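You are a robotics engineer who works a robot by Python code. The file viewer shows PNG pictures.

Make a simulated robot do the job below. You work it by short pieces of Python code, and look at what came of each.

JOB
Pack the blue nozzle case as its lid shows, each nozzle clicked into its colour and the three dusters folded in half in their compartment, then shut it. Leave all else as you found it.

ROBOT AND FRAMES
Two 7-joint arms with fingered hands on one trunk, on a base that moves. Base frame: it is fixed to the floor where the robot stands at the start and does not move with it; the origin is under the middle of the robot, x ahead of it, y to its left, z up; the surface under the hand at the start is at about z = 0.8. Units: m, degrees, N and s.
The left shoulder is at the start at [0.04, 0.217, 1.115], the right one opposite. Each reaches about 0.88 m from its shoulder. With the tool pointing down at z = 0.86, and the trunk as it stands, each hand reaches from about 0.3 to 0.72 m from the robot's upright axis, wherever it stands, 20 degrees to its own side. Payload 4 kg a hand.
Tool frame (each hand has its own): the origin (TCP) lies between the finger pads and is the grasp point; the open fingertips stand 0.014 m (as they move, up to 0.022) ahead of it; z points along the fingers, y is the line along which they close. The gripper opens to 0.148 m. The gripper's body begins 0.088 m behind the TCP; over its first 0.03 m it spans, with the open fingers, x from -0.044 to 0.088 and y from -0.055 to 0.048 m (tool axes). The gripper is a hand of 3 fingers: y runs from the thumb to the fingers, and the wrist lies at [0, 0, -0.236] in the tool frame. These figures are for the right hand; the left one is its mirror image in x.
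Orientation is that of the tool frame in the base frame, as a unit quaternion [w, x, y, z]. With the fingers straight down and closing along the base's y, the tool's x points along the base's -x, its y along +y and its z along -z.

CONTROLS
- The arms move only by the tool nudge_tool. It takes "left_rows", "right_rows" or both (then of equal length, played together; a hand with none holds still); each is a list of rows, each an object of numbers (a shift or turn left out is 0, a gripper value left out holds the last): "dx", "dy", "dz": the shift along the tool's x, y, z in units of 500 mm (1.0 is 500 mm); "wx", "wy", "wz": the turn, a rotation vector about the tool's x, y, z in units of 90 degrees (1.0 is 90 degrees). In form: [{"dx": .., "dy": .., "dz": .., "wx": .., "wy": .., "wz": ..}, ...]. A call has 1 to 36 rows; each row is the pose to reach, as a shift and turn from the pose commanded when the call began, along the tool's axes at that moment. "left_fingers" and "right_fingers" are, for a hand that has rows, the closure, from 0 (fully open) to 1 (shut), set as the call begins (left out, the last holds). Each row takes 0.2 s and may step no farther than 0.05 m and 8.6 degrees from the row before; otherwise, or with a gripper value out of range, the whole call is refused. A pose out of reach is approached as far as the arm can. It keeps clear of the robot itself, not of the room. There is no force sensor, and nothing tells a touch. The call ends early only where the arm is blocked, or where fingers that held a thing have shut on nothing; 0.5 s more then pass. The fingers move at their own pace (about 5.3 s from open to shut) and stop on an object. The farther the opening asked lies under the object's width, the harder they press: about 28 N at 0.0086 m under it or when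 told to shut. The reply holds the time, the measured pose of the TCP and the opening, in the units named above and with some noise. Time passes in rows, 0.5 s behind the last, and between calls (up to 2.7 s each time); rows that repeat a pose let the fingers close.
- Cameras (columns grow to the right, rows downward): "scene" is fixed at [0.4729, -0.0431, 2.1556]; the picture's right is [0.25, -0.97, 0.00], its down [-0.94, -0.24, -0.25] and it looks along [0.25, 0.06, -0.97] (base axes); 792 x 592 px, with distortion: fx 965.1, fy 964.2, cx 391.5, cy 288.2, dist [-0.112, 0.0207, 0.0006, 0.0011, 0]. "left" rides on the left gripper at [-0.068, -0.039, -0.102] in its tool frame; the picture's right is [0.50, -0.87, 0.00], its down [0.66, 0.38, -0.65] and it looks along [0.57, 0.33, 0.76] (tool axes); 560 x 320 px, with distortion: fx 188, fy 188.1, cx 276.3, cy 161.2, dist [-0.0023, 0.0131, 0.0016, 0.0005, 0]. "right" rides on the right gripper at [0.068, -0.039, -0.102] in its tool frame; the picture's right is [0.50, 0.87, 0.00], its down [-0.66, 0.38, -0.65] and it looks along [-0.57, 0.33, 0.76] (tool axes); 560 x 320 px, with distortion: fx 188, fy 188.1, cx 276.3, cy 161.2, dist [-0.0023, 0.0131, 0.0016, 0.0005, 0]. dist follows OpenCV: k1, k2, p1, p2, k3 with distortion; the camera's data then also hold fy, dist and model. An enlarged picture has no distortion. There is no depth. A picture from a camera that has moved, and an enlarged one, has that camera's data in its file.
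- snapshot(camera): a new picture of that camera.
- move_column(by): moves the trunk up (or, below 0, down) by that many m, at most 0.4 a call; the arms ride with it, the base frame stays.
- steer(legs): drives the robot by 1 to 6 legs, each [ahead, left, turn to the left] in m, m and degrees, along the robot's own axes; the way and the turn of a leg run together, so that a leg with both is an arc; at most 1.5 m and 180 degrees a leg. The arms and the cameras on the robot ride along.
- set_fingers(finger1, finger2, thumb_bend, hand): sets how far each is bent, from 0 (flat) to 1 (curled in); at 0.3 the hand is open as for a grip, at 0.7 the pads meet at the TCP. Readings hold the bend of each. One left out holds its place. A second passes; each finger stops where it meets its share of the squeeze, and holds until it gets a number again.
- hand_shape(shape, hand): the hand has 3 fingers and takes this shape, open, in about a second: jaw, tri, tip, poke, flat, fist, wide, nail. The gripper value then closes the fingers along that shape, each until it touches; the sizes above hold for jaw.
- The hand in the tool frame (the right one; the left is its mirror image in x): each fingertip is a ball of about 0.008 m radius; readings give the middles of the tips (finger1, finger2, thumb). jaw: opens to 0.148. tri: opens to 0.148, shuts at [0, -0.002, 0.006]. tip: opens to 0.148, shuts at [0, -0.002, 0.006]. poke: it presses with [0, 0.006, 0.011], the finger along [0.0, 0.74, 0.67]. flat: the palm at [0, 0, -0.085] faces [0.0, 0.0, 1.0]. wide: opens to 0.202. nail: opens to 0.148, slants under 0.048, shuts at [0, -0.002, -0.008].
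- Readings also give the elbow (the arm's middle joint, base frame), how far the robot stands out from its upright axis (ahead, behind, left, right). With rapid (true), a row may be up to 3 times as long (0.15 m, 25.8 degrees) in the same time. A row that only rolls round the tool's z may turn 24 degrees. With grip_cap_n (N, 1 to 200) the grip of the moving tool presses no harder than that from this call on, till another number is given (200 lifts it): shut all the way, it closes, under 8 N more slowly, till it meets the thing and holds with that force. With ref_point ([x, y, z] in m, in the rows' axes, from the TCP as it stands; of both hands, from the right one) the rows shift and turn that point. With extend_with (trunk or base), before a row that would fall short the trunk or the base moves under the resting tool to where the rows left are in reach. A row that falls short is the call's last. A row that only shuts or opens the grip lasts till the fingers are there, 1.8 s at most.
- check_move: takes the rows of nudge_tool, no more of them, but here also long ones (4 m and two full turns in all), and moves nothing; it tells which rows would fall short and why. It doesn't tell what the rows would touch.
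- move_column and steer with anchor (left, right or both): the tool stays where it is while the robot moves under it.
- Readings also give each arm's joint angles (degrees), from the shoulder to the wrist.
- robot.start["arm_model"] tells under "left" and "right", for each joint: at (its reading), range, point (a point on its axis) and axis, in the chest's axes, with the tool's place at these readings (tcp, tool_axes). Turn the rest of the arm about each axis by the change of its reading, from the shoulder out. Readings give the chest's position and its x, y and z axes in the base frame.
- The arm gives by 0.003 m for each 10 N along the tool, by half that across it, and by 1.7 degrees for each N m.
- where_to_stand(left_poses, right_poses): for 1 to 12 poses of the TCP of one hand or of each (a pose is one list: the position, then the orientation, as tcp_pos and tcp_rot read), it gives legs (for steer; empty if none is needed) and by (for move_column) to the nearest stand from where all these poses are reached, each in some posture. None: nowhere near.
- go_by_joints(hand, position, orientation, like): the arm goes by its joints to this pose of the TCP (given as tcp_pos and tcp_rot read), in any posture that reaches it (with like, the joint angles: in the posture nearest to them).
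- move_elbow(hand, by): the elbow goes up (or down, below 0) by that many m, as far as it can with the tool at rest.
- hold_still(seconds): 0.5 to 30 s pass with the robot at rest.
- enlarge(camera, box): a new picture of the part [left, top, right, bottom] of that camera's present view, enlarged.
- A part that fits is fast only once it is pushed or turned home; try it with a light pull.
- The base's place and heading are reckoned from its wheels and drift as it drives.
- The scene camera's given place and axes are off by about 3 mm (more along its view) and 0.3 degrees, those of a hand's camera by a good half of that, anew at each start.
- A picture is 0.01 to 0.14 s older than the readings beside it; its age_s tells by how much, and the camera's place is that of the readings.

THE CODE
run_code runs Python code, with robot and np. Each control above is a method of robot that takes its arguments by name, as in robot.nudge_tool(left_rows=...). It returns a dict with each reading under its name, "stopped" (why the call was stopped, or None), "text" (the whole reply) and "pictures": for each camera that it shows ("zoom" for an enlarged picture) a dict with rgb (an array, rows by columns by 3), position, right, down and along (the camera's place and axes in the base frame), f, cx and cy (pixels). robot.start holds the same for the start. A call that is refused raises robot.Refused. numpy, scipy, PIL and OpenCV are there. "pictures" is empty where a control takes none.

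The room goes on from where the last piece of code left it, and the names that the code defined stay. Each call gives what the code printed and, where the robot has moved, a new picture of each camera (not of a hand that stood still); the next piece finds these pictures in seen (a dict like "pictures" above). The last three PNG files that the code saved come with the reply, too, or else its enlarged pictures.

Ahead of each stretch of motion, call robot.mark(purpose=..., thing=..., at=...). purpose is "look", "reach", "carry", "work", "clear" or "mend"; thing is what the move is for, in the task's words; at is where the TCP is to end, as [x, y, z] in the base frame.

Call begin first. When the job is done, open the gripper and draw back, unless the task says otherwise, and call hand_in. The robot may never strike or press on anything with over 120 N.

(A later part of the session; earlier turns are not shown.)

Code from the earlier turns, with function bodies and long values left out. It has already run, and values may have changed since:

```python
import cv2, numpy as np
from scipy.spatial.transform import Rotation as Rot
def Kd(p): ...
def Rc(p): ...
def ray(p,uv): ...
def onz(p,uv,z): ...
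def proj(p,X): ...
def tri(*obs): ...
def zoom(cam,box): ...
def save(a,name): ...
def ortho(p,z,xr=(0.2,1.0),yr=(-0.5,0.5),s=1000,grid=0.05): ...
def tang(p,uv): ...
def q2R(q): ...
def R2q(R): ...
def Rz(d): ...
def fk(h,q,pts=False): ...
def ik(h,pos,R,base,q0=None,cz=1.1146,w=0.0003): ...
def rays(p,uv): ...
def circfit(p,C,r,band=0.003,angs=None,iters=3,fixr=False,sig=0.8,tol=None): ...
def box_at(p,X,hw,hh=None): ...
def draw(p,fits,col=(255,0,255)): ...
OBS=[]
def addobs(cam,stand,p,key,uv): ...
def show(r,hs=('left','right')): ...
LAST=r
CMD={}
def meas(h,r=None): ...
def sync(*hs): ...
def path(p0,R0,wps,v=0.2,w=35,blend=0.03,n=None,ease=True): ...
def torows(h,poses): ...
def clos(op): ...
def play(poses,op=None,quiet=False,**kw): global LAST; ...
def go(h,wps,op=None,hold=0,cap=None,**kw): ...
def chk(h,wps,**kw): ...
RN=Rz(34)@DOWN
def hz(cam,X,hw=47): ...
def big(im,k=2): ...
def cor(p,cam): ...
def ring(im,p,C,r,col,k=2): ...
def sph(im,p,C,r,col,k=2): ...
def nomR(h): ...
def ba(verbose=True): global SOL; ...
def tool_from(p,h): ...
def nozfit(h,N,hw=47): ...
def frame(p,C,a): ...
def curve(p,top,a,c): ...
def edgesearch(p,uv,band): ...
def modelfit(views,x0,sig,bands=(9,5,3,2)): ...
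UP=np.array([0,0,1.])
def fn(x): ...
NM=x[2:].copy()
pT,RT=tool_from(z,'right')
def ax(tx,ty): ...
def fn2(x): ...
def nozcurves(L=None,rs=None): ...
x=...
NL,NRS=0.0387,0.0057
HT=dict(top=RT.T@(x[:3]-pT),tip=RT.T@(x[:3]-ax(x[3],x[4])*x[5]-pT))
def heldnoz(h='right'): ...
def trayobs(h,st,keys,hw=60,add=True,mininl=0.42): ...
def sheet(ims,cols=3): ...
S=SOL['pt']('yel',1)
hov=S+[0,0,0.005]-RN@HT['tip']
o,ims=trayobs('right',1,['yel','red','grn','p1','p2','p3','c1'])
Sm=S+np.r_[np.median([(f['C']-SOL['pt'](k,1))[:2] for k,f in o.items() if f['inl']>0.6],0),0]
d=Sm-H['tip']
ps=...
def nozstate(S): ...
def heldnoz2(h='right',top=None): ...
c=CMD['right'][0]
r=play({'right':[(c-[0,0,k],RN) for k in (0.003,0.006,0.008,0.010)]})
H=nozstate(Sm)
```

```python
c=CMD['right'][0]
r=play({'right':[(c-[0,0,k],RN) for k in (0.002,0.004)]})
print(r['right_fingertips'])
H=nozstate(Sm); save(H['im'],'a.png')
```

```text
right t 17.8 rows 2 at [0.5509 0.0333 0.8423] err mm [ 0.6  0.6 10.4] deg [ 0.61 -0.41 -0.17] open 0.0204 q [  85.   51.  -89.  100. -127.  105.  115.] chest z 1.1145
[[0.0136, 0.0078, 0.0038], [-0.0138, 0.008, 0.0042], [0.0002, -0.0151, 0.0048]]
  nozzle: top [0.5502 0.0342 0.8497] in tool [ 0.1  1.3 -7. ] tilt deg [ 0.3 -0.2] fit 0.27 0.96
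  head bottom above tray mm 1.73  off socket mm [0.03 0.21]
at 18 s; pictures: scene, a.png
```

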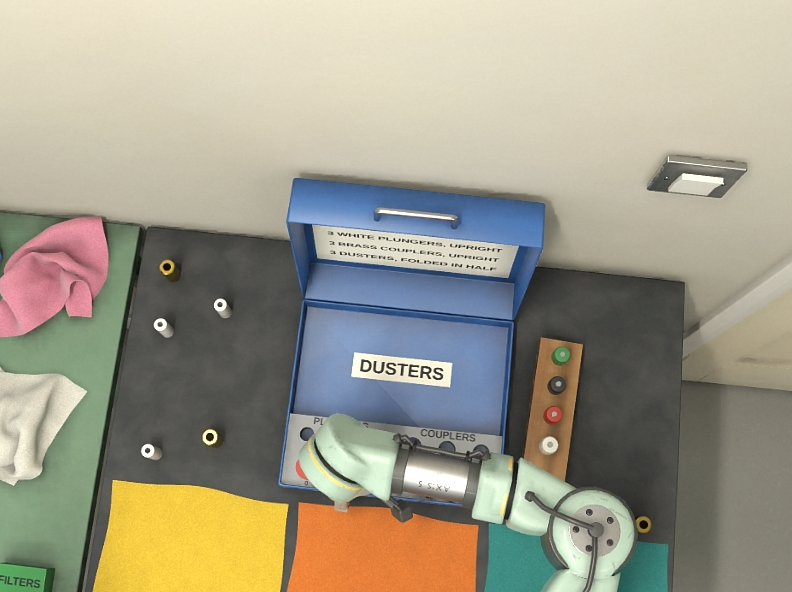

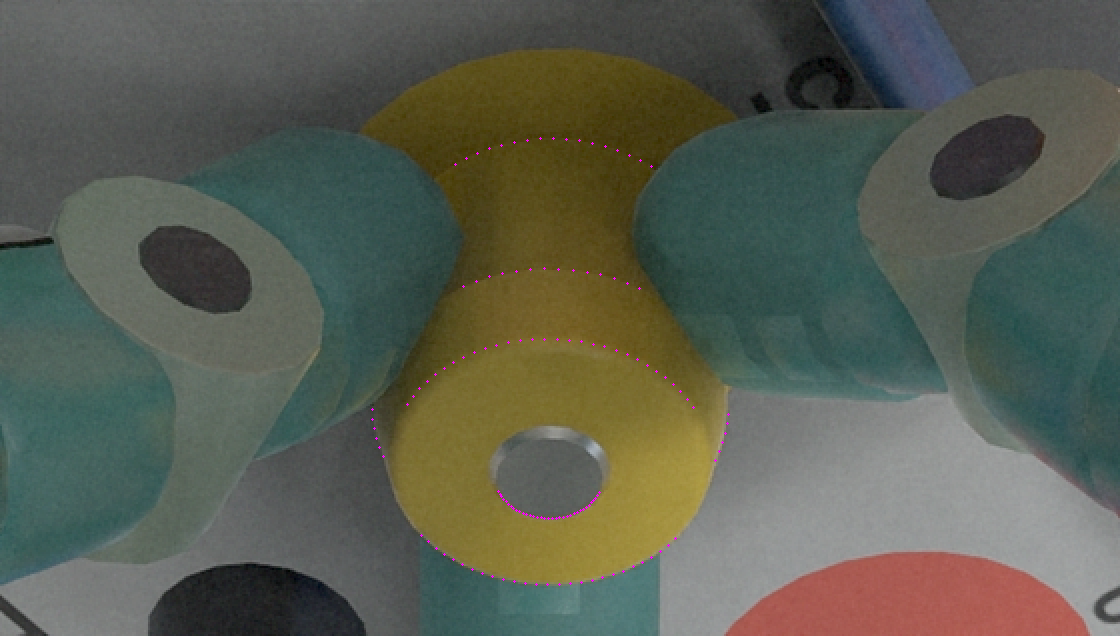

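```python
c=CMD['right'][0]
r=play({'right':[(c-[0,0,k],RN) for k in (0.003,0.0065)]})
print(r['right_fingertips'])
H=nozstate(Sm); save(H['im'],'a.png')
o2,ims=trayobs('right',1,['red','grn','c1'],add=False)
```

```text
right t 18.5 rows 2 at [0.5505 0.0331 0.8408] err mm [ 0.2  0.4 15.4] deg [ 0.75 -0.49 -0.28] open 0.0208 q [  84.   51.  -89.   99. -128.  105.  115.] chest z 1.1145
[[0.0136, 0.0078, 0.0038], [-0.0138, 0.008, 0.0042], [0.0002, -0.0151, 0.0048]]
  nozzle: top [0.5498 0.0339 0.8487] in tool [ 0.2  1.4 -7.5] tilt deg [-0.3  0.2] fit 0.23 0.92
  head bottom above tray mm 0.78  off socket mm [-0.18 -0.21]
   red seen-model mm [-0.29  0.2 ] inl 1.0
   grn seen-model mm [-0.28 -0.06] inl 0.88
   c1 seen-model mm [-0.38 -0.06] inl 1.0
at 18 s; pictures: scene, a.png
```

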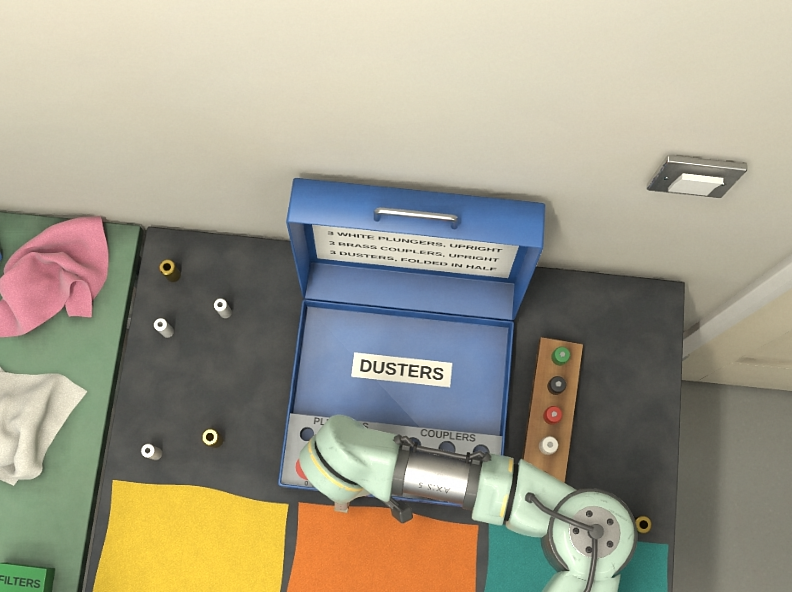

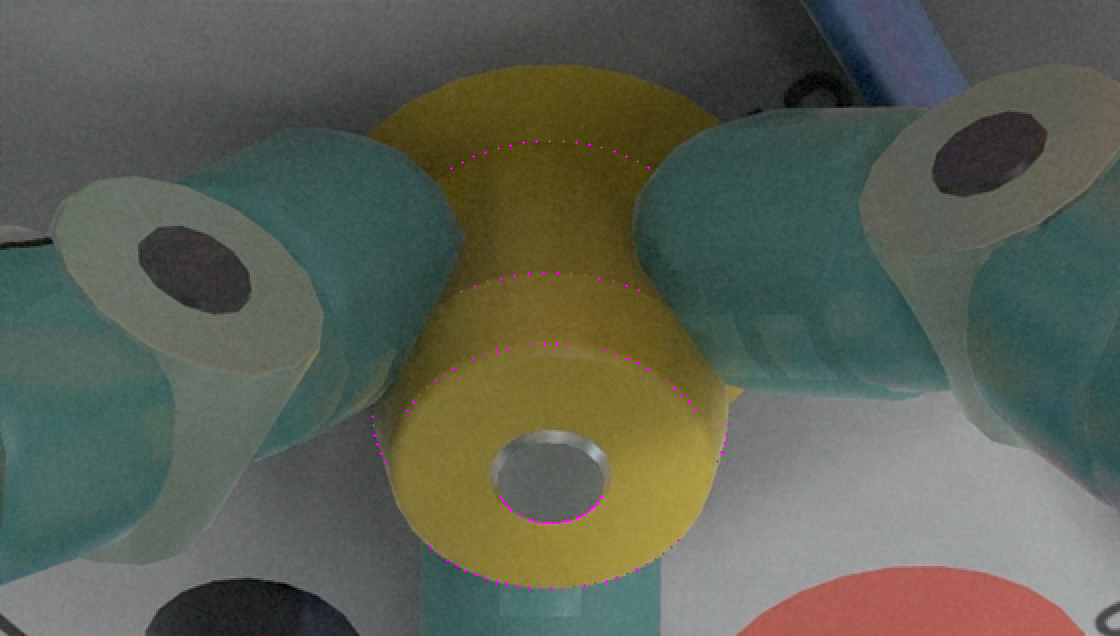

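```python
c=CMD['right'][0]
r=play({'right':[(c-[0,0,k],RN) for k in (0.003,)]})
H=nozstate(Sm); save(H['im'],'a.png')
o2,ims=trayobs('right',1,['red','grn','c1'],add=False)
```

```text
right t 19.0 rows 1 at [0.5505 0.0332 0.8405] err mm [ 0.2  0.5 18.1] deg [ 0.78 -0.6  -0.28] open 0.0211 q [  84.   51.  -89.   99. -128.  105.  115.] chest z 1.1145
  nozzle: top [0.55   0.034  0.8486] in tool [ 0.1  1.2 -7.7] tilt deg [-0.1 -0.1] fit 0.24 0.93
  head bottom above tray mm 0.68  off socket mm [-0.12 -0.03]
   red seen-model mm [-0.22  0.21] inl 1.0
   grn seen-model mm [-0.21 -0.02] inl 0.87
   c1 seen-model mm [-0.32  0.  ] inl 1.0
at 19 s; pictures: scene, a.png
```

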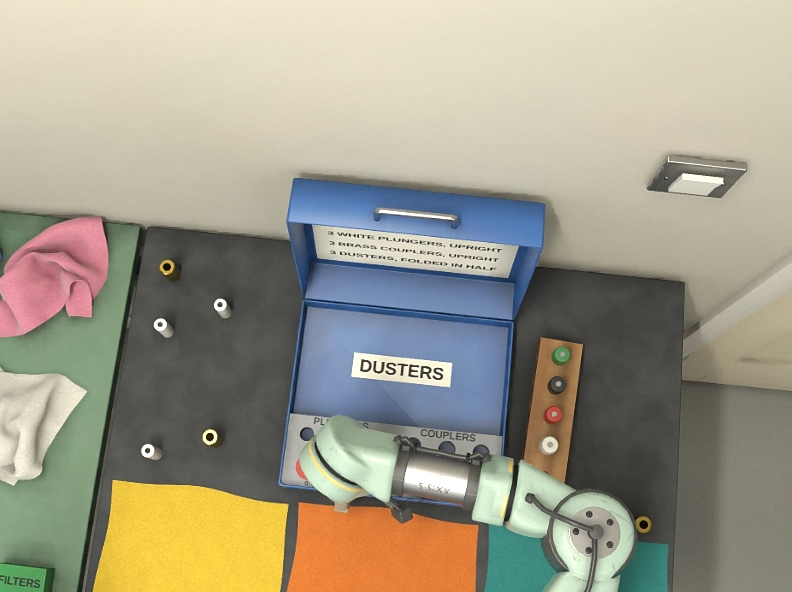

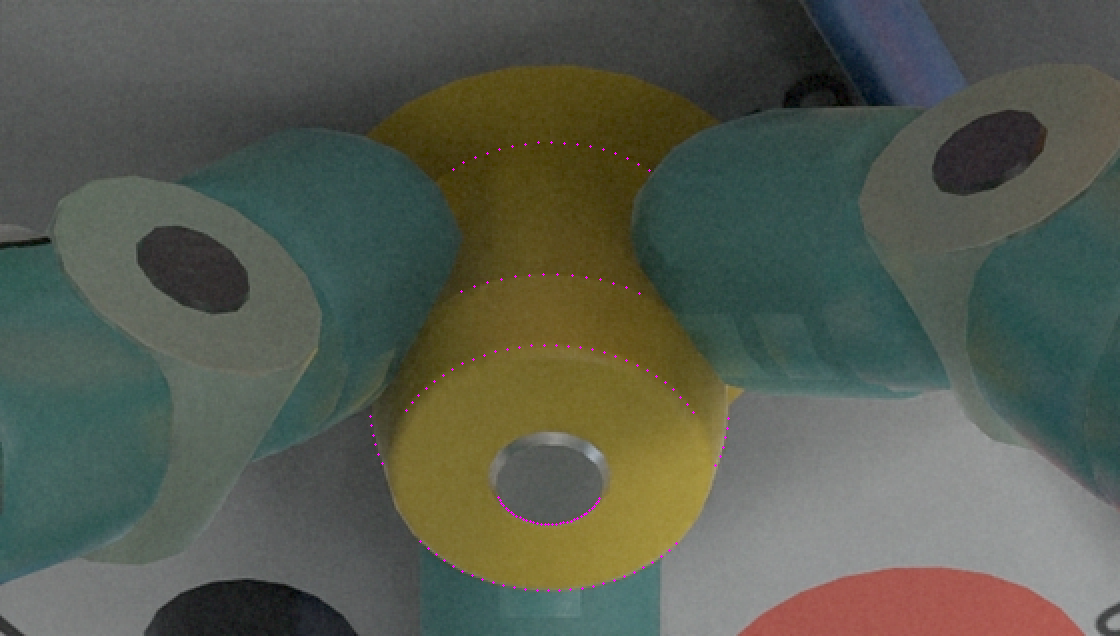

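```python
c=CMD['right'][0]; print(c)
r=play({'right':[(np.r_[c[:2],k],RN) for k in (0.831,0.840,0.8438)]})
H=nozstate(Sm); save(H['im'],'a.png')
o2,ims=trayobs('right',1,['red','grn','c1'],add=False)
```

```text
[0.5503 0.0327 0.8224]
right t 19.9 rows 3 at [0.5506 0.033  0.8423] err mm [ 0.3  0.3 -1.5] deg [ 0.14 -0.08 -0.06] open 0.0205 q [  85.   51.  -89.  100. -127.  106.  115.] chest z 1.1141
  nozzle: top [0.5499 0.034  0.8485] in tool [ 0.3  1.4 -6. ] tilt deg [-0.1 -0.2] fit 0.25 0.93
  head bottom above tray mm 0.59  off socket mm [-0.16  0.03]
   red seen-model mm [-0.32  0.1 ] inl 1.0
   grn seen-model mm [-0.32 -0.01] inl 0.88
   c1 seen-model mm [-0.44  0.02] inl 1.0
at 20 s; pictures: scene, a.png
```

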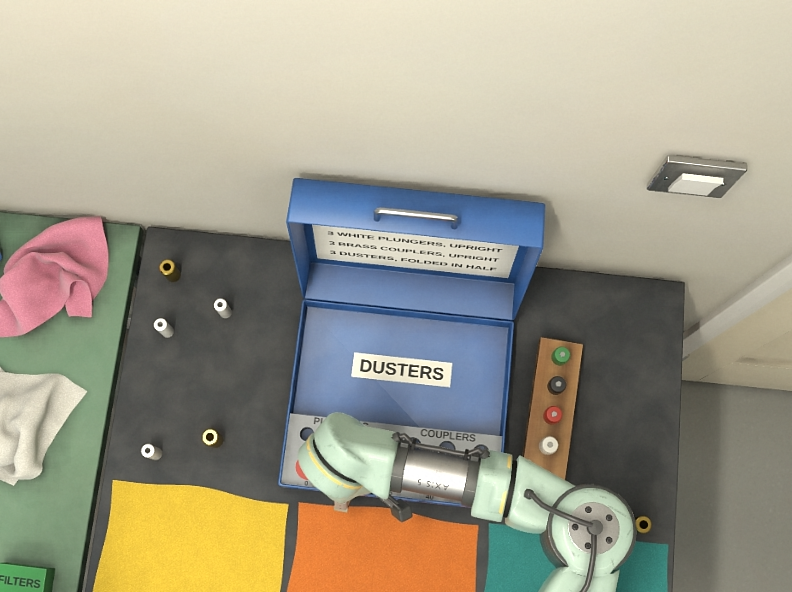

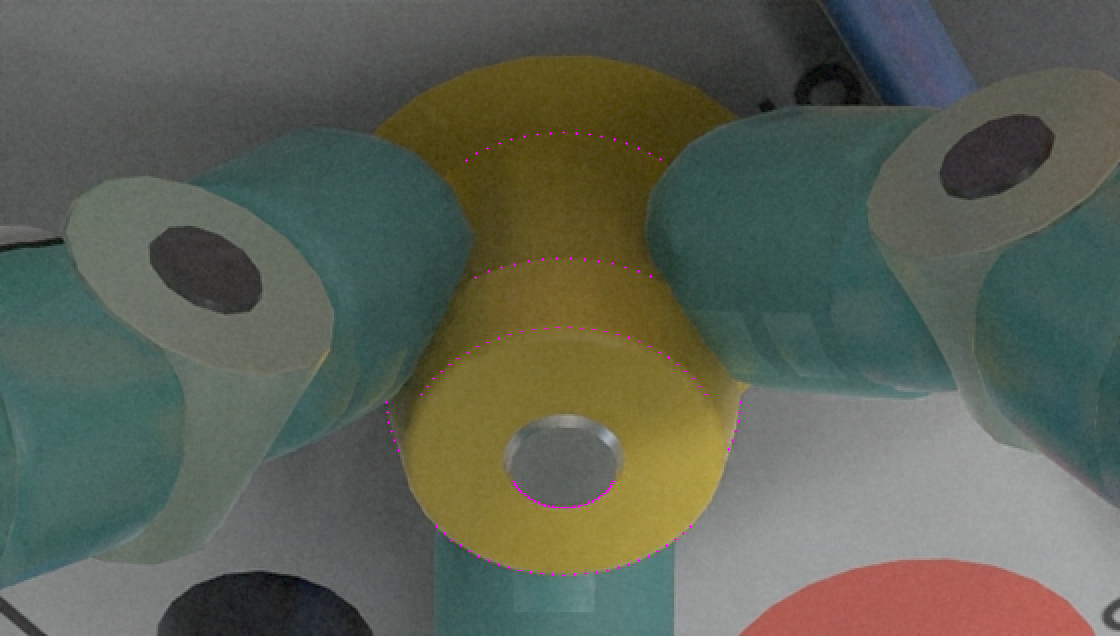

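```python
ba(False)
OFF={'right':np.array([0.0004,0.0005,0.0003])}
NAME={'yel':'yellow','wht':'white','red':'red','blk':'black','grn':'green'}
def noz_reach(k,prev):
    N=SOL['pt']('n_'+k,1); gp=N-[0,0,0.005]-OFF['right']-RN@np.array([0,0.0005,0])
    c=CMD['right'][0]
    robot.mark(purpose='clear',thing=NAME[prev]+' nozzle',at=[c[0],c[1],0.87])
    play({'right':[(c-[0,0,0.002],RN)]*2+[(c-[0,0,0.001],RN),(c+[0,0,0.008],RN),(c+[0,0,0.025],RN)]},{'right':0.038},quiet=True)
    robot.mark(purpose='reach',thing=NAME[k]+' nozzle',at=gp.tolist())
    c=CMD['right'][0]
    ps=path(*CMD['right'],[(np.r_[c[:2]+0.1*(gp-c)[:2],0.885],RN),(np.r_[gp[:2],0.885],RN),(gp+[0,0,0.02],RN)],v=0.2,blend=0.02)
    ps+=[(gp+[0,0,d],RN) for d in (0.011,0.004,0)]
    play({'right':ps})
    return noz_look(k)
def noz_look(k):
    N=SOL['pt']('n_'+k,1); H=heldnoz2(top=N); print('  seen-model mm',((H['top']-N)*1000).round(1)); return H
H=noz_reach('wht','yel'); save(H['im'],'a.png')
```

```text
right t 24.6 rows 13 at [ 0.6478 -0.223   0.8403] err mm [ 0.3 -0.8 -0.5] deg [ 0.29 -0.15 -0.06] open 0.0373 q [  87.   82.  -94.   95. -122.  100.   82.] chest z 1.1145
  nozzle: top [ 0.6474 -0.2212  0.8464] in tool [-0.4  1.8 -5.7] tilt deg [-0.5  0.1] fit 0.23 0.98
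  seen-model mm [-0.2  0.1  0.3]
at 25 s; pictures: scene, right, a.png
```

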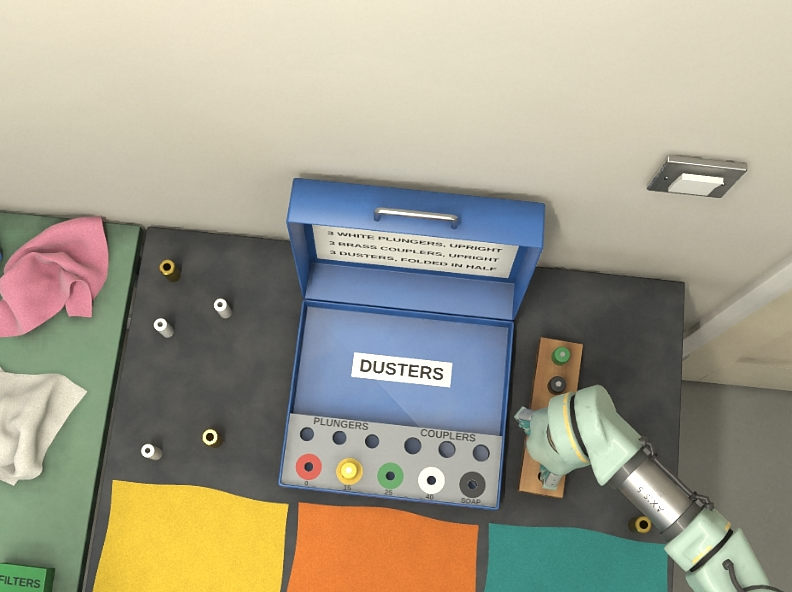

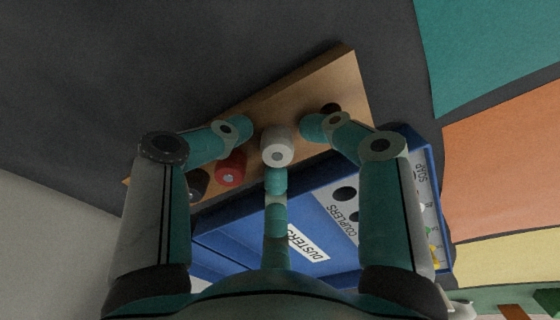

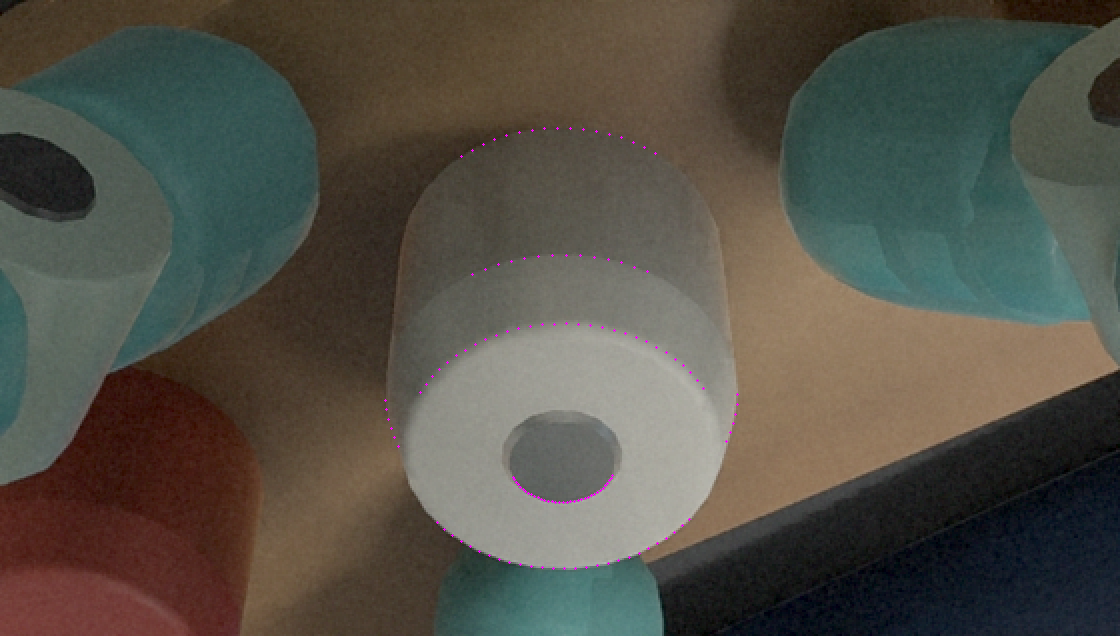

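```python
NEAR={'red':['red','yel','p2','p3','p1'],'yel':['yel','red','grn','p3','c1'],'grn':['grn','wht','yel','c1','c2','p3'],'wht':['wht','blk','grn','c2','c3','c1'],'blk':['blk','wht','c3','c2']}
DONE=['yel']
def noz_carry(k,H):
    global Sm
    c=CMD['right'][0]; d=H['top']-(H['pT']+H['RT']@np.array([0,0.0008,-0.0046])); g=c+d
    S=SOL['pt'](k,1); hov=S+[0,0,0.005]-RN@HT['tip']-[0.0003,0.0005,0.001]
    play({'right':[(g,RN)]*4},{'right':0.0})
    robot.mark(purpose='carry',thing=NAME[k]+' nozzle',at=(hov-[0,0,0.021]).tolist())
    zt=0.893
    ps=[(g+[0,0,d],RN) for d in (0.006,0.018)]
    ps+=path(g+[0,0,0.018],RN,[(np.r_[g[:2],zt],RN),(np.r_[hov[:2],zt],RN),(hov,RN)],v=0.17,blend=0.018)
    play({'right':ps})
    return noz_aim(k)
def noz_aim(k):
    global Sm
    S=SOL['pt'](k,1)
    H=heldnoz(); o,ims=trayobs('right',1,[j for j in NEAR[k] if j not in DONE],mininl=0.62)
    ds=np.array([(f['C']-SOL['pt'](j,1))[:2] for j,f in o.items()])
    Sm=S+np.r_[np.median(ds,0),0]; print('  socket - tip mm',((Sm-H['tip'])*1000).round(2)); return H
H=noz_carry('wht',H); save(H['im'],'a.png')
```

```text
right t 26.6 rows 4 at [ 0.6481 -0.2211  0.8425] err mm [0.8 0.1 0.6] deg [ 0.43 -0.23 -0.06] open 0.018 q [  88.   82.  -94.   95. -122.  100.   82.] chest z 1.1145
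right t 29.1 rows 11 at [ 0.5655 -0.0781  0.8637] err mm [-0.1  0.1  1.1] deg [ 0.29 -0.15 -0.06] open 0.018 q [  89.   68.  -91.  110. -125.  106.  108.] chest z 1.1143
  nozzle: top in tool [ 0.2  1.3 -5.8] tip in tool [ 1.   0.7 32.9] tilt deg [0.4 1.2] fit 0.22 0.96
   wht seen-model mm [-0.12  0.21] inl 0.63
   blk seen-model mm [-0.14  0.11] inl 1.0
   grn seen-model mm [-0.22  0.1 ] inl 0.86
   c2 seen-model mm [-0.23  0.02] inl 0.53
   c3 seen-model mm [-0.26  0.07] inl 1.0
   c1 seen-model mm [-0.25 -0.07] inl 0.8
  socket - tip mm [ 0.13  1.3  -5.54]
at 29 s; pictures: scene, right, a.png
```

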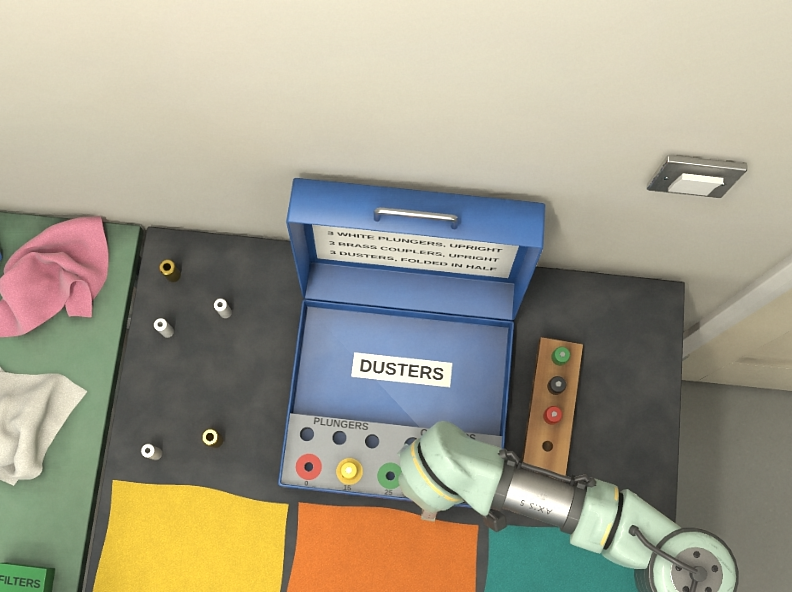

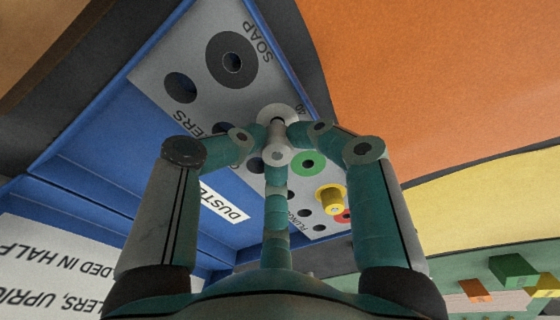

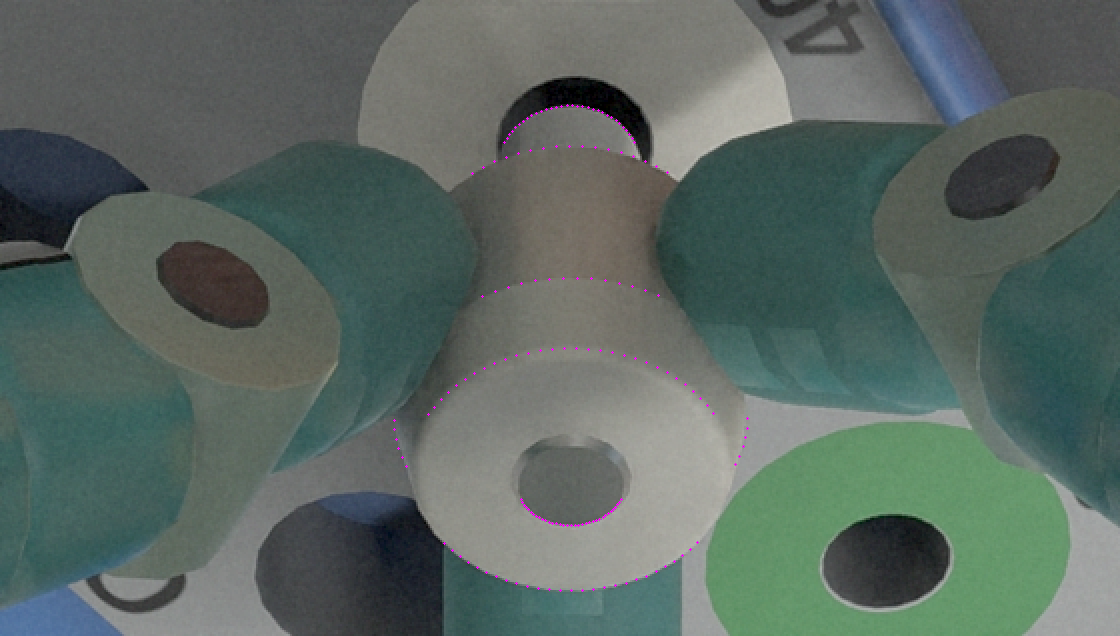

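```python
def upright(a):
    v=np.cross(a,UP); return Rot.from_rotvec(v/max(np.linalg.norm(v),1e-9)*np.arcsin(np.linalg.norm(v))).as_matrix()
def noz_insert(k,H):
    c,Rc_=CMD['right']; Q=upright(H['a']); R=Q@Rc_
    tip=H['pT']+Q@(H['tip']-H['pT']); d=Sm-tip; e=c+d   # command with the tip at the tray's top
    robot.mark(purpose='work',thing=NAME[k]+' nozzle',at=(e-[0,0,0.016]).tolist())
    play({'right':[(e+[0,0,z_],R) for z_ in (min(0.0045,-d[2]),0.002,-0.002,-0.007,-0.011)]})
    H=nozstate(Sm); gap=H['top'][2]-NM[4]-Sm[2]
    if gap>0.0075 or H['q']<0.7: print('NOT IN'); return H,False
    c=CMD['right'][0]; seat=c-[0,0,gap-0.0006]
    play({'right':[(seat-[0,0,z_],R) for z_ in (-0.002,0.003,0.009,0.014,0.0175)]})
    H=nozstate(Sm); g1=H['top'][2]-NM[4]-Sm[2]
    if g1>0.0012: print('NOT HOME'); return H,False
    play({'right':[(seat-[0,0,z_],R) for z_ in (0.009,0.001,-0.0022)]})
    H=nozstate(Sm); g2=H['top'][2]-NM[4]-Sm[2]
    ok=g2<0.0012
    if ok: DONE.append(k)
    return H,ok
H,ok=noz_insert('wht',H); print(ok); save(H['im'],'a.png')
```

```text
right t 30.5 rows 5 at [ 0.5657 -0.0776  0.8476] err mm [0.2 0.  1.6] deg [ 0.27 -0.02 -0.03] open 0.0179 q [  86.   68.  -91.  110. -125.  102.  109.] chest z 1.1143
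  nozzle: top [ 0.5654 -0.0768  0.8537] in tool [ 0.1  1.2 -5.7] tilt deg [ 0.5 -0.4] fit 0.21 0.97
  head bottom above tray mm 5.76  off socket mm [0.4  0.11]
right t 31.7 rows 5 at [ 0.5651 -0.0775  0.8402] err mm [-0.4  0.1 16.8] deg [ 0.66 -0.5  -0.29] open 0.0204 q [  85.   68.  -90.  109. -126.  101.  110.] chest z 1.1146
  nozzle: top [ 0.5647 -0.077   0.8486] in tool [ 0.1  1.1 -8. ] tilt deg [-0.1 -0.2] fit 0.25 0.91
  head bottom above tray mm 0.69  off socket mm [-0.02 -0.23]
right t 32.7 rows 3 at [ 0.5651 -0.0777  0.8419] err mm [-0.4 -0.1 -1.2] deg [ 0.13  0.06 -0.03] open 0.0199 q [  85.   68.  -90.  110. -125.  102.  110.] chest z 1.1141
  nozzle: top [ 0.5646 -0.0769  0.8486] in tool [ 0.1  1.1 -6.4] tilt deg [-0.  -0.1] fit 0.27 0.93
  head bottom above tray mm 0.75  off socket mm [-0.15 -0.12]
True
at 33 s; pictures: scene, right, a.png
```

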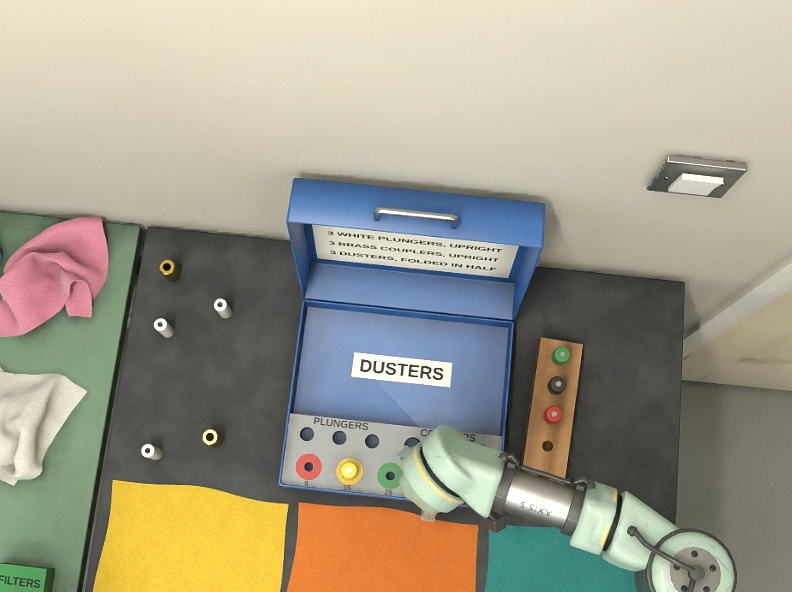

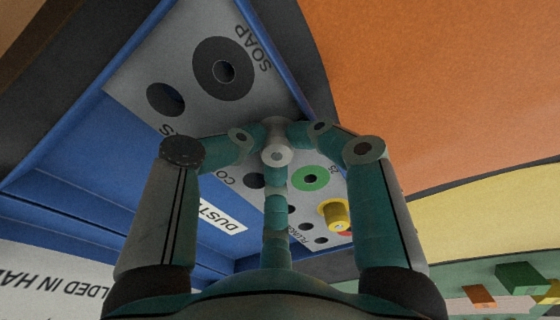

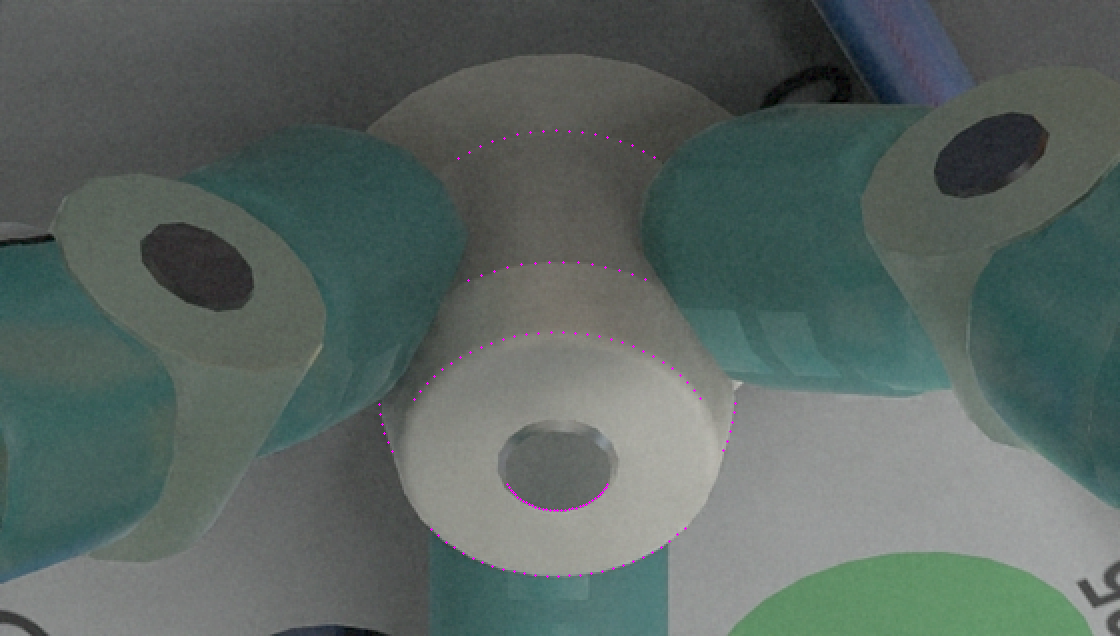

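```python
OFF['right']=np.array([0.0003,-0.0006,-0.0004])
def release(h,thing,op,dz=-0.002):
    c,R=CMD[h]
    robot.mark(purpose='clear',thing=thing,at=[c[0],c[1],c[2]+0.025])
    play({h:[(c+[0,0,dz],R)]*2+[(c+[0,0,dz/2],R),(c+[0,0,0.008],R),(c+[0,0,0.025],R)]},{h:op},quiet=True)
def noz_reach(k,prev):
    N=SOL['pt']('n_'+k,1); gp=N-[0,0,0.0046]-OFF['right']-RN@np.array([0,0.0008,0])
    release('right',NAME[prev]+' nozzle',0.038)
    robot.mark(purpose='reach',thing=NAME[k]+' nozzle',at=gp.tolist())
    c=CMD['right'][0]
    ps=path(*CMD['right'],[(np.r_[c[:2]+0.1*(gp-c)[:2],0.885],None),(np.r_[gp[:2],0.885],RN),(gp+[0,0,0.02],RN)],v=0.2,blend=0.02)
    ps+=[(gp+[0,0,d],RN) for d in (0.011,0.004,0)]
    play({'right':ps})
    return noz_look(k)
H=noz_reach('red','wht'); a=H['im']
if H['q']>0.75 and LAST['stopped'] is None:
    H=noz_carry('red',H)
save(np.hstack([a[:,250:850],H['im'][:,250:850]]),'a.png')
```

```text
right t 36.8 rows 11 at [ 0.6901 -0.2185  0.8425] err mm [0.3 0.2 0.6] deg [ 0.4  -0.12 -0.03] open 0.0391 q [  89.   77.  -95.   83. -120.  100.   74.] chest z 1.1153
  nozzle: top [ 0.6894 -0.2186  0.8463] in tool [ 0.9  0.6 -3.5] tilt deg [-0.3  0.3] fit 0.26 0.92
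  seen-model mm [-0.2  0.1  0.3]
right t 38.1 rows 4 at [ 0.6896 -0.219   0.8417] err mm [0.4 0.4 0.9] deg [ 0.4  -0.12 -0.03] open 0.0202 q [  89.   78.  -95.   83. -120.  100.   74.] chest z 1.1153
right t 41.8 rows 16 at [0.5428 0.0892 0.8646] err mm [-0.8  0.9  2. ] deg [ 0.29 -0.15 -0.03] open 0.0209 q [  88.   42.  -89.   93. -127.  109.  115.] chest z 1.1138
  nozzle: top in tool [-0.3  1.5 -4. ] tip in tool [ 0.4  0.8 34.7] tilt deg [0.2 1.1] fit 0.27 0.91
   red seen-model mm [-0.23  0.45] inl 0.73
   p2 seen-model mm [-0.33  0.29] inl 1.0
   p3 seen-model mm [-0.32  0.29] inl 1.0
   p1 seen-model mm [-1.87 -0.31] inl 0.32
  socket - tip mm [ 0.24  0.12 -4.69]
at 42 s; pictures: scene, right, a.png
```

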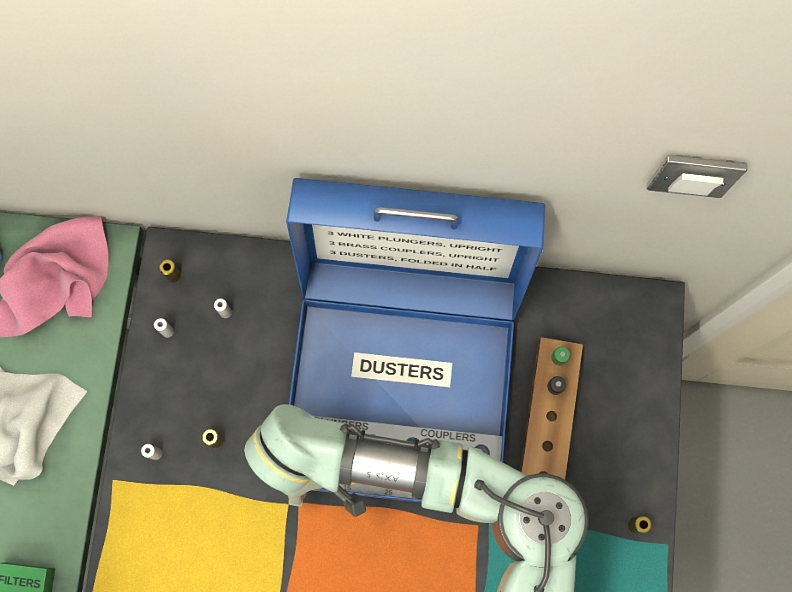

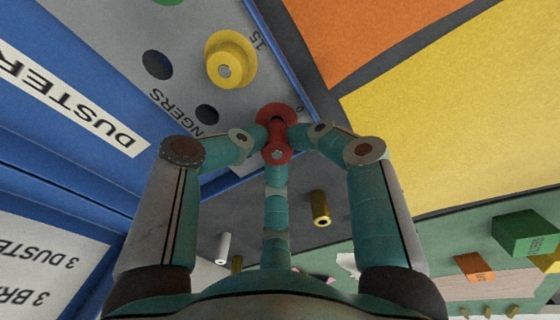

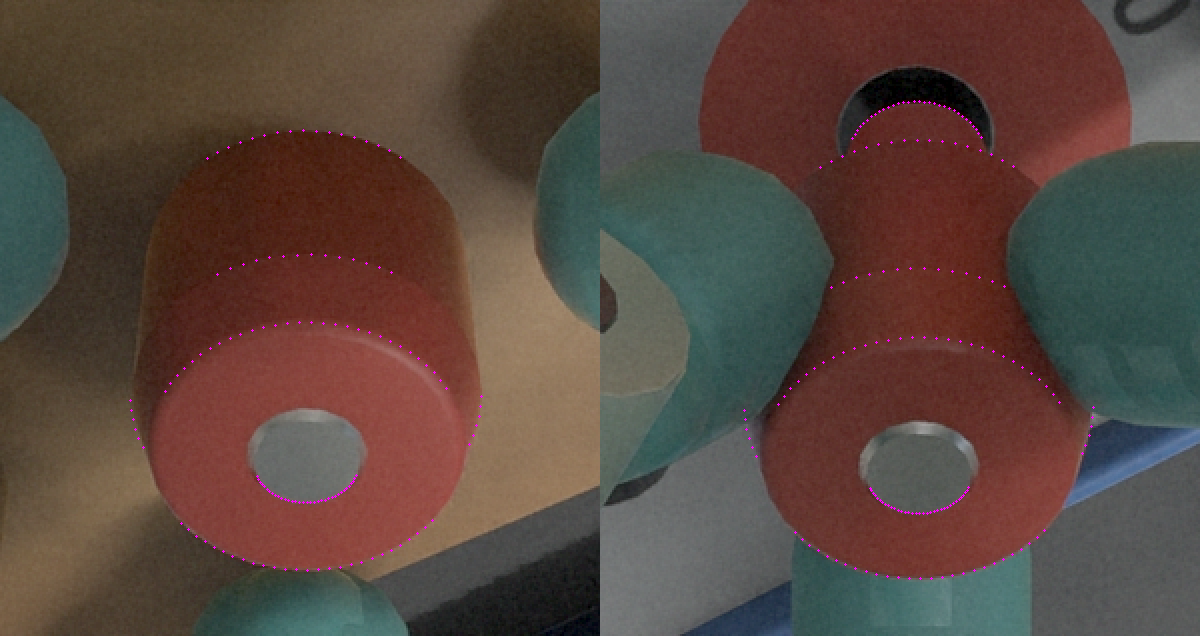

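```python
def circum(T):
    T=np.array(T)[:,:2]; c=np.linalg.solve(2*(T[1:]-T[0]),(T[1:]**2).sum(1)-(T[0]**2).sum()); return c,np.linalg.norm(T[0]-c)
print(LAST['right_fingertips'],circum(LAST['right_fingertips']))
s=robot.snapshot(camera='right')['pictures']['right']; pT,RT=tool_from(s,'right')
z=zoom('right',box_at(s,pT+RT@np.array([0,0,0.011]),47)); zc=cor(z,'right'); ims=[]
for dz in (-0.0057,-0.004):
    top=pT+RT@np.array([0,0.0012,dz])
    x,e,s_,im=modelfit([(zc,lambda x:(x[:3],ax(x[3],x[4]),nozcurves(NL,NRS)))],[*top,0,0],[.002,.002,.002,.05,.05],bands=(8,5,3,2))
    print(RT.T@(x[:3]-pT),RT.T@(x[:3]-ax(x[3],x[4])*NL-pT),e,s_); ims.append(im[0][:,300:820])
save(np.hstack(ims),'a.png')
```

```text
[[0.0138, 0.0098, 0.0042], [-0.0138, 0.0084, 0.005], [-0.0001, -0.0145, 0.004]] (array([0.0004, 0.0013]), np.float64(0.015850930894909833))
[-0.0003  0.0015 -0.0039] [0.0004 0.0009 0.0348] 0.28257267109264045 0.9401197604790419
[-0.0004  0.0015 -0.0039] [0.0004 0.0009 0.0348] 0.26367778436322337 0.9520958083832335
at 42 s; pictures: a.png
```

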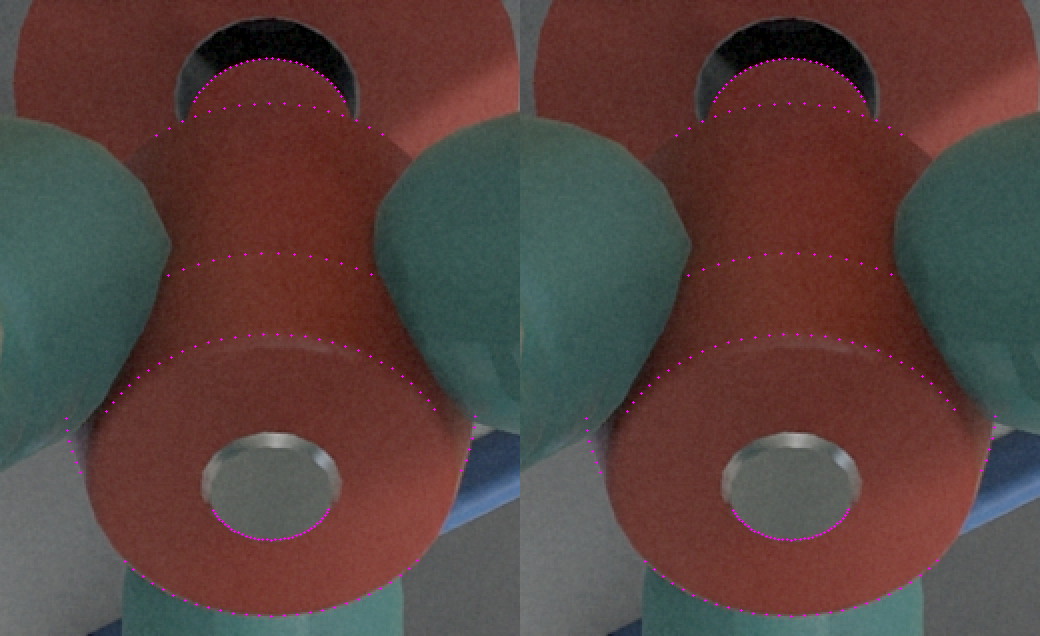

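```python
H,ok=noz_insert('red',H); print(ok); save(H['im'],'a.png')
```

```text
right t 43.8 rows 5 at [0.5434 0.0881 0.8489] err mm [-0.3  0.3  2. ] deg [ 0.38 -0.22 -0.03] open 0.021 q [  86.   43.  -88.   94. -128.  106.  116.] chest z 1.1138
  nozzle: top [0.5433 0.0893 0.8533] in tool [-0.3  1.4 -4.1] tilt deg [-0.1  0. ] fit 0.29 0.92
  head bottom above tray mm 5.4  off socket mm [ 0.65 -0.68]
right t 45.1 rows 5 at [0.543  0.0885 0.8424] err mm [-0.7  0.7 17.8] deg [ 0.84 -0.56 -0.03] open 0.0218 q [  84.   43.  -88.   93. -128.  105.  116.] chest z 1.1141
  nozzle: top [0.5427 0.0897 0.8485] in tool [-0.4  1.6 -5.8] tilt deg [-0.1  0.8] fit 0.33 0.87
  head bottom above tray mm 0.56  off socket mm [ 0.05 -0.67]
right t 46.2 rows 3 at [0.5431 0.0885 0.844 ] err mm [-0.6  0.7 -0.3] deg [ 0.23 -0.14 -0.03] open 0.0211 q [  85.   43.  -88.   94. -128.  106.  116.] chest z 1.1137
  nozzle: top [0.5427 0.0898 0.8485] in tool [-0.2  1.5 -4. ] tilt deg [-0.2  0.6] fit 0.28 0.81
  head bottom above tray mm 0.55  off socket mm [ 0.12 -0.46]
True
at 46 s; pictures: scene, right, a.png
```

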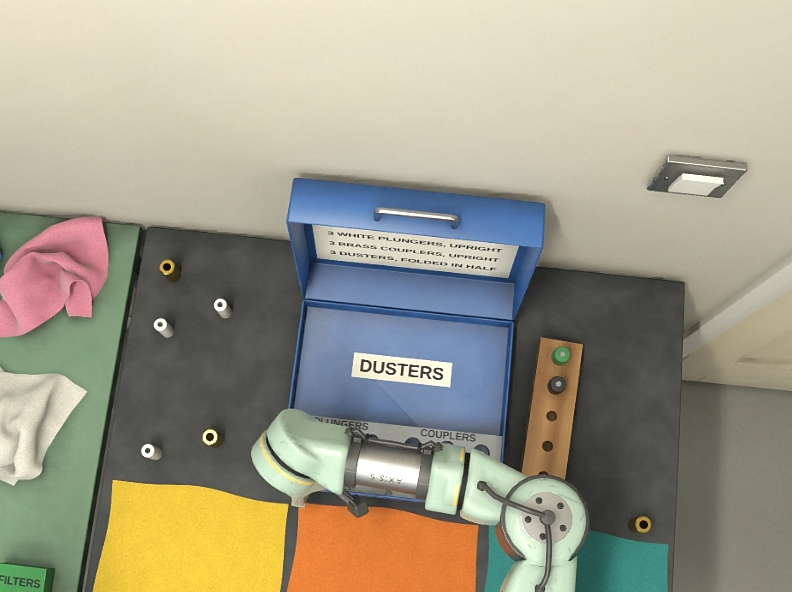

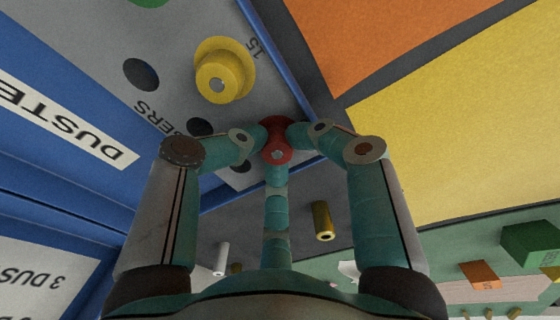

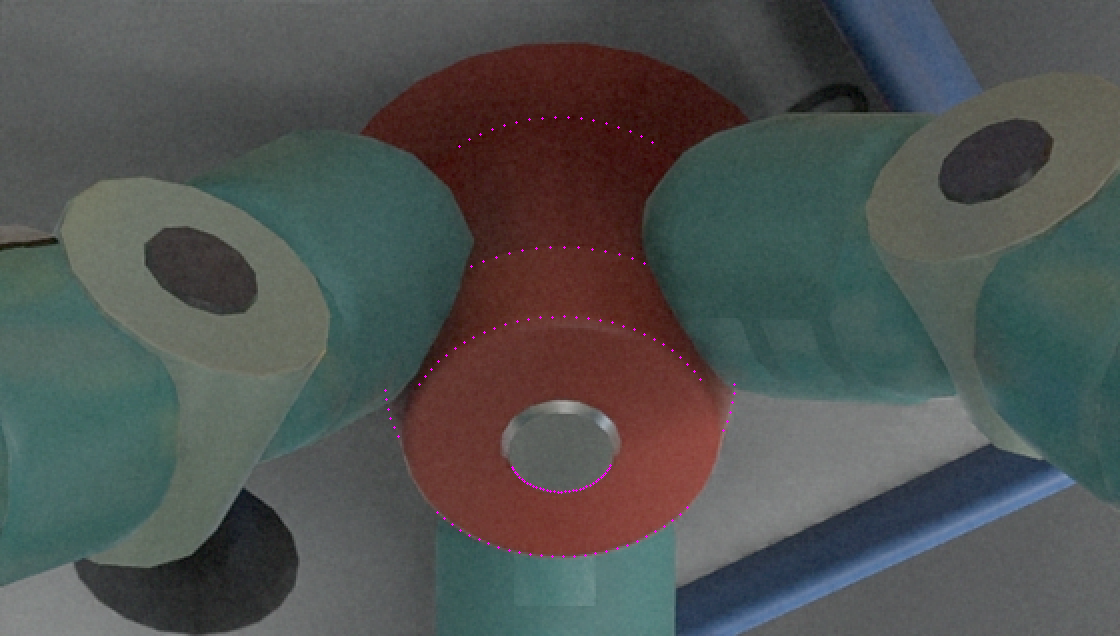

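```python
OFF['right']=np.array([0.0003,0.0001,0.001])
H=noz_reach('blk','red'); a=H['im']
if H['q']>0.7 and LAST['stopped'] is None and np.linalg.norm(H['top']-SOL['pt']('n_blk',1))<0.0015:
    H=noz_carry('blk',H)
save(np.hstack([a[:,250:850],H['im'][:,250:850]]),'a.png')
```

```text
right t 51.2 rows 15 at [ 0.7322 -0.2172  0.8402] err mm [ 0.5 -0.5 -0.3] deg [ 0.43 -0.23 -0.03] open 0.0383 q [  86.   72.  -92.   69. -120.  101.   65.] chest z 1.1138
  nozzle: top [ 0.7315 -0.2158  0.8462] in tool [ 0.1  1.8 -5.7] tilt deg [0.2 0.2] fit 0.28 0.93
  seen-model mm [-0.1  0.2  0.1]
right t 53.5 rows 4 at [ 0.7314 -0.2156  0.8423] err mm [0.3 0.3 0.8] deg [ 0.43 -0.23  0.08] open 0.0182 q [  87.   72.  -92.   70. -121.  102.   66.] chest z 1.1138
right t 56.2 rows 12 at [ 0.5728 -0.134   0.8637] err mm [-0.1 -0.2  1.1] deg [ 0.43 -0.23 -0.03] open 0.0182 q [  87.   76.  -89.  112. -126.  107.  101.] chest z 1.1156
  nozzle: top in tool [-0.5  1.1 -5.7] tip in tool [ 0.2  0.4 33. ] tilt deg [0.1 1.1] fit 0.27 0.9
   blk seen-model mm [-0.21  0.32] inl 0.7
   c3 seen-model mm [ 1.57 -0.57] inl 0.31
   c2 seen-model mm [-0.29  0.06] inl 0.64
  socket - tip mm [-0.57  1.41 -5.43]
at 56 s; pictures: scene, right, a.png
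```

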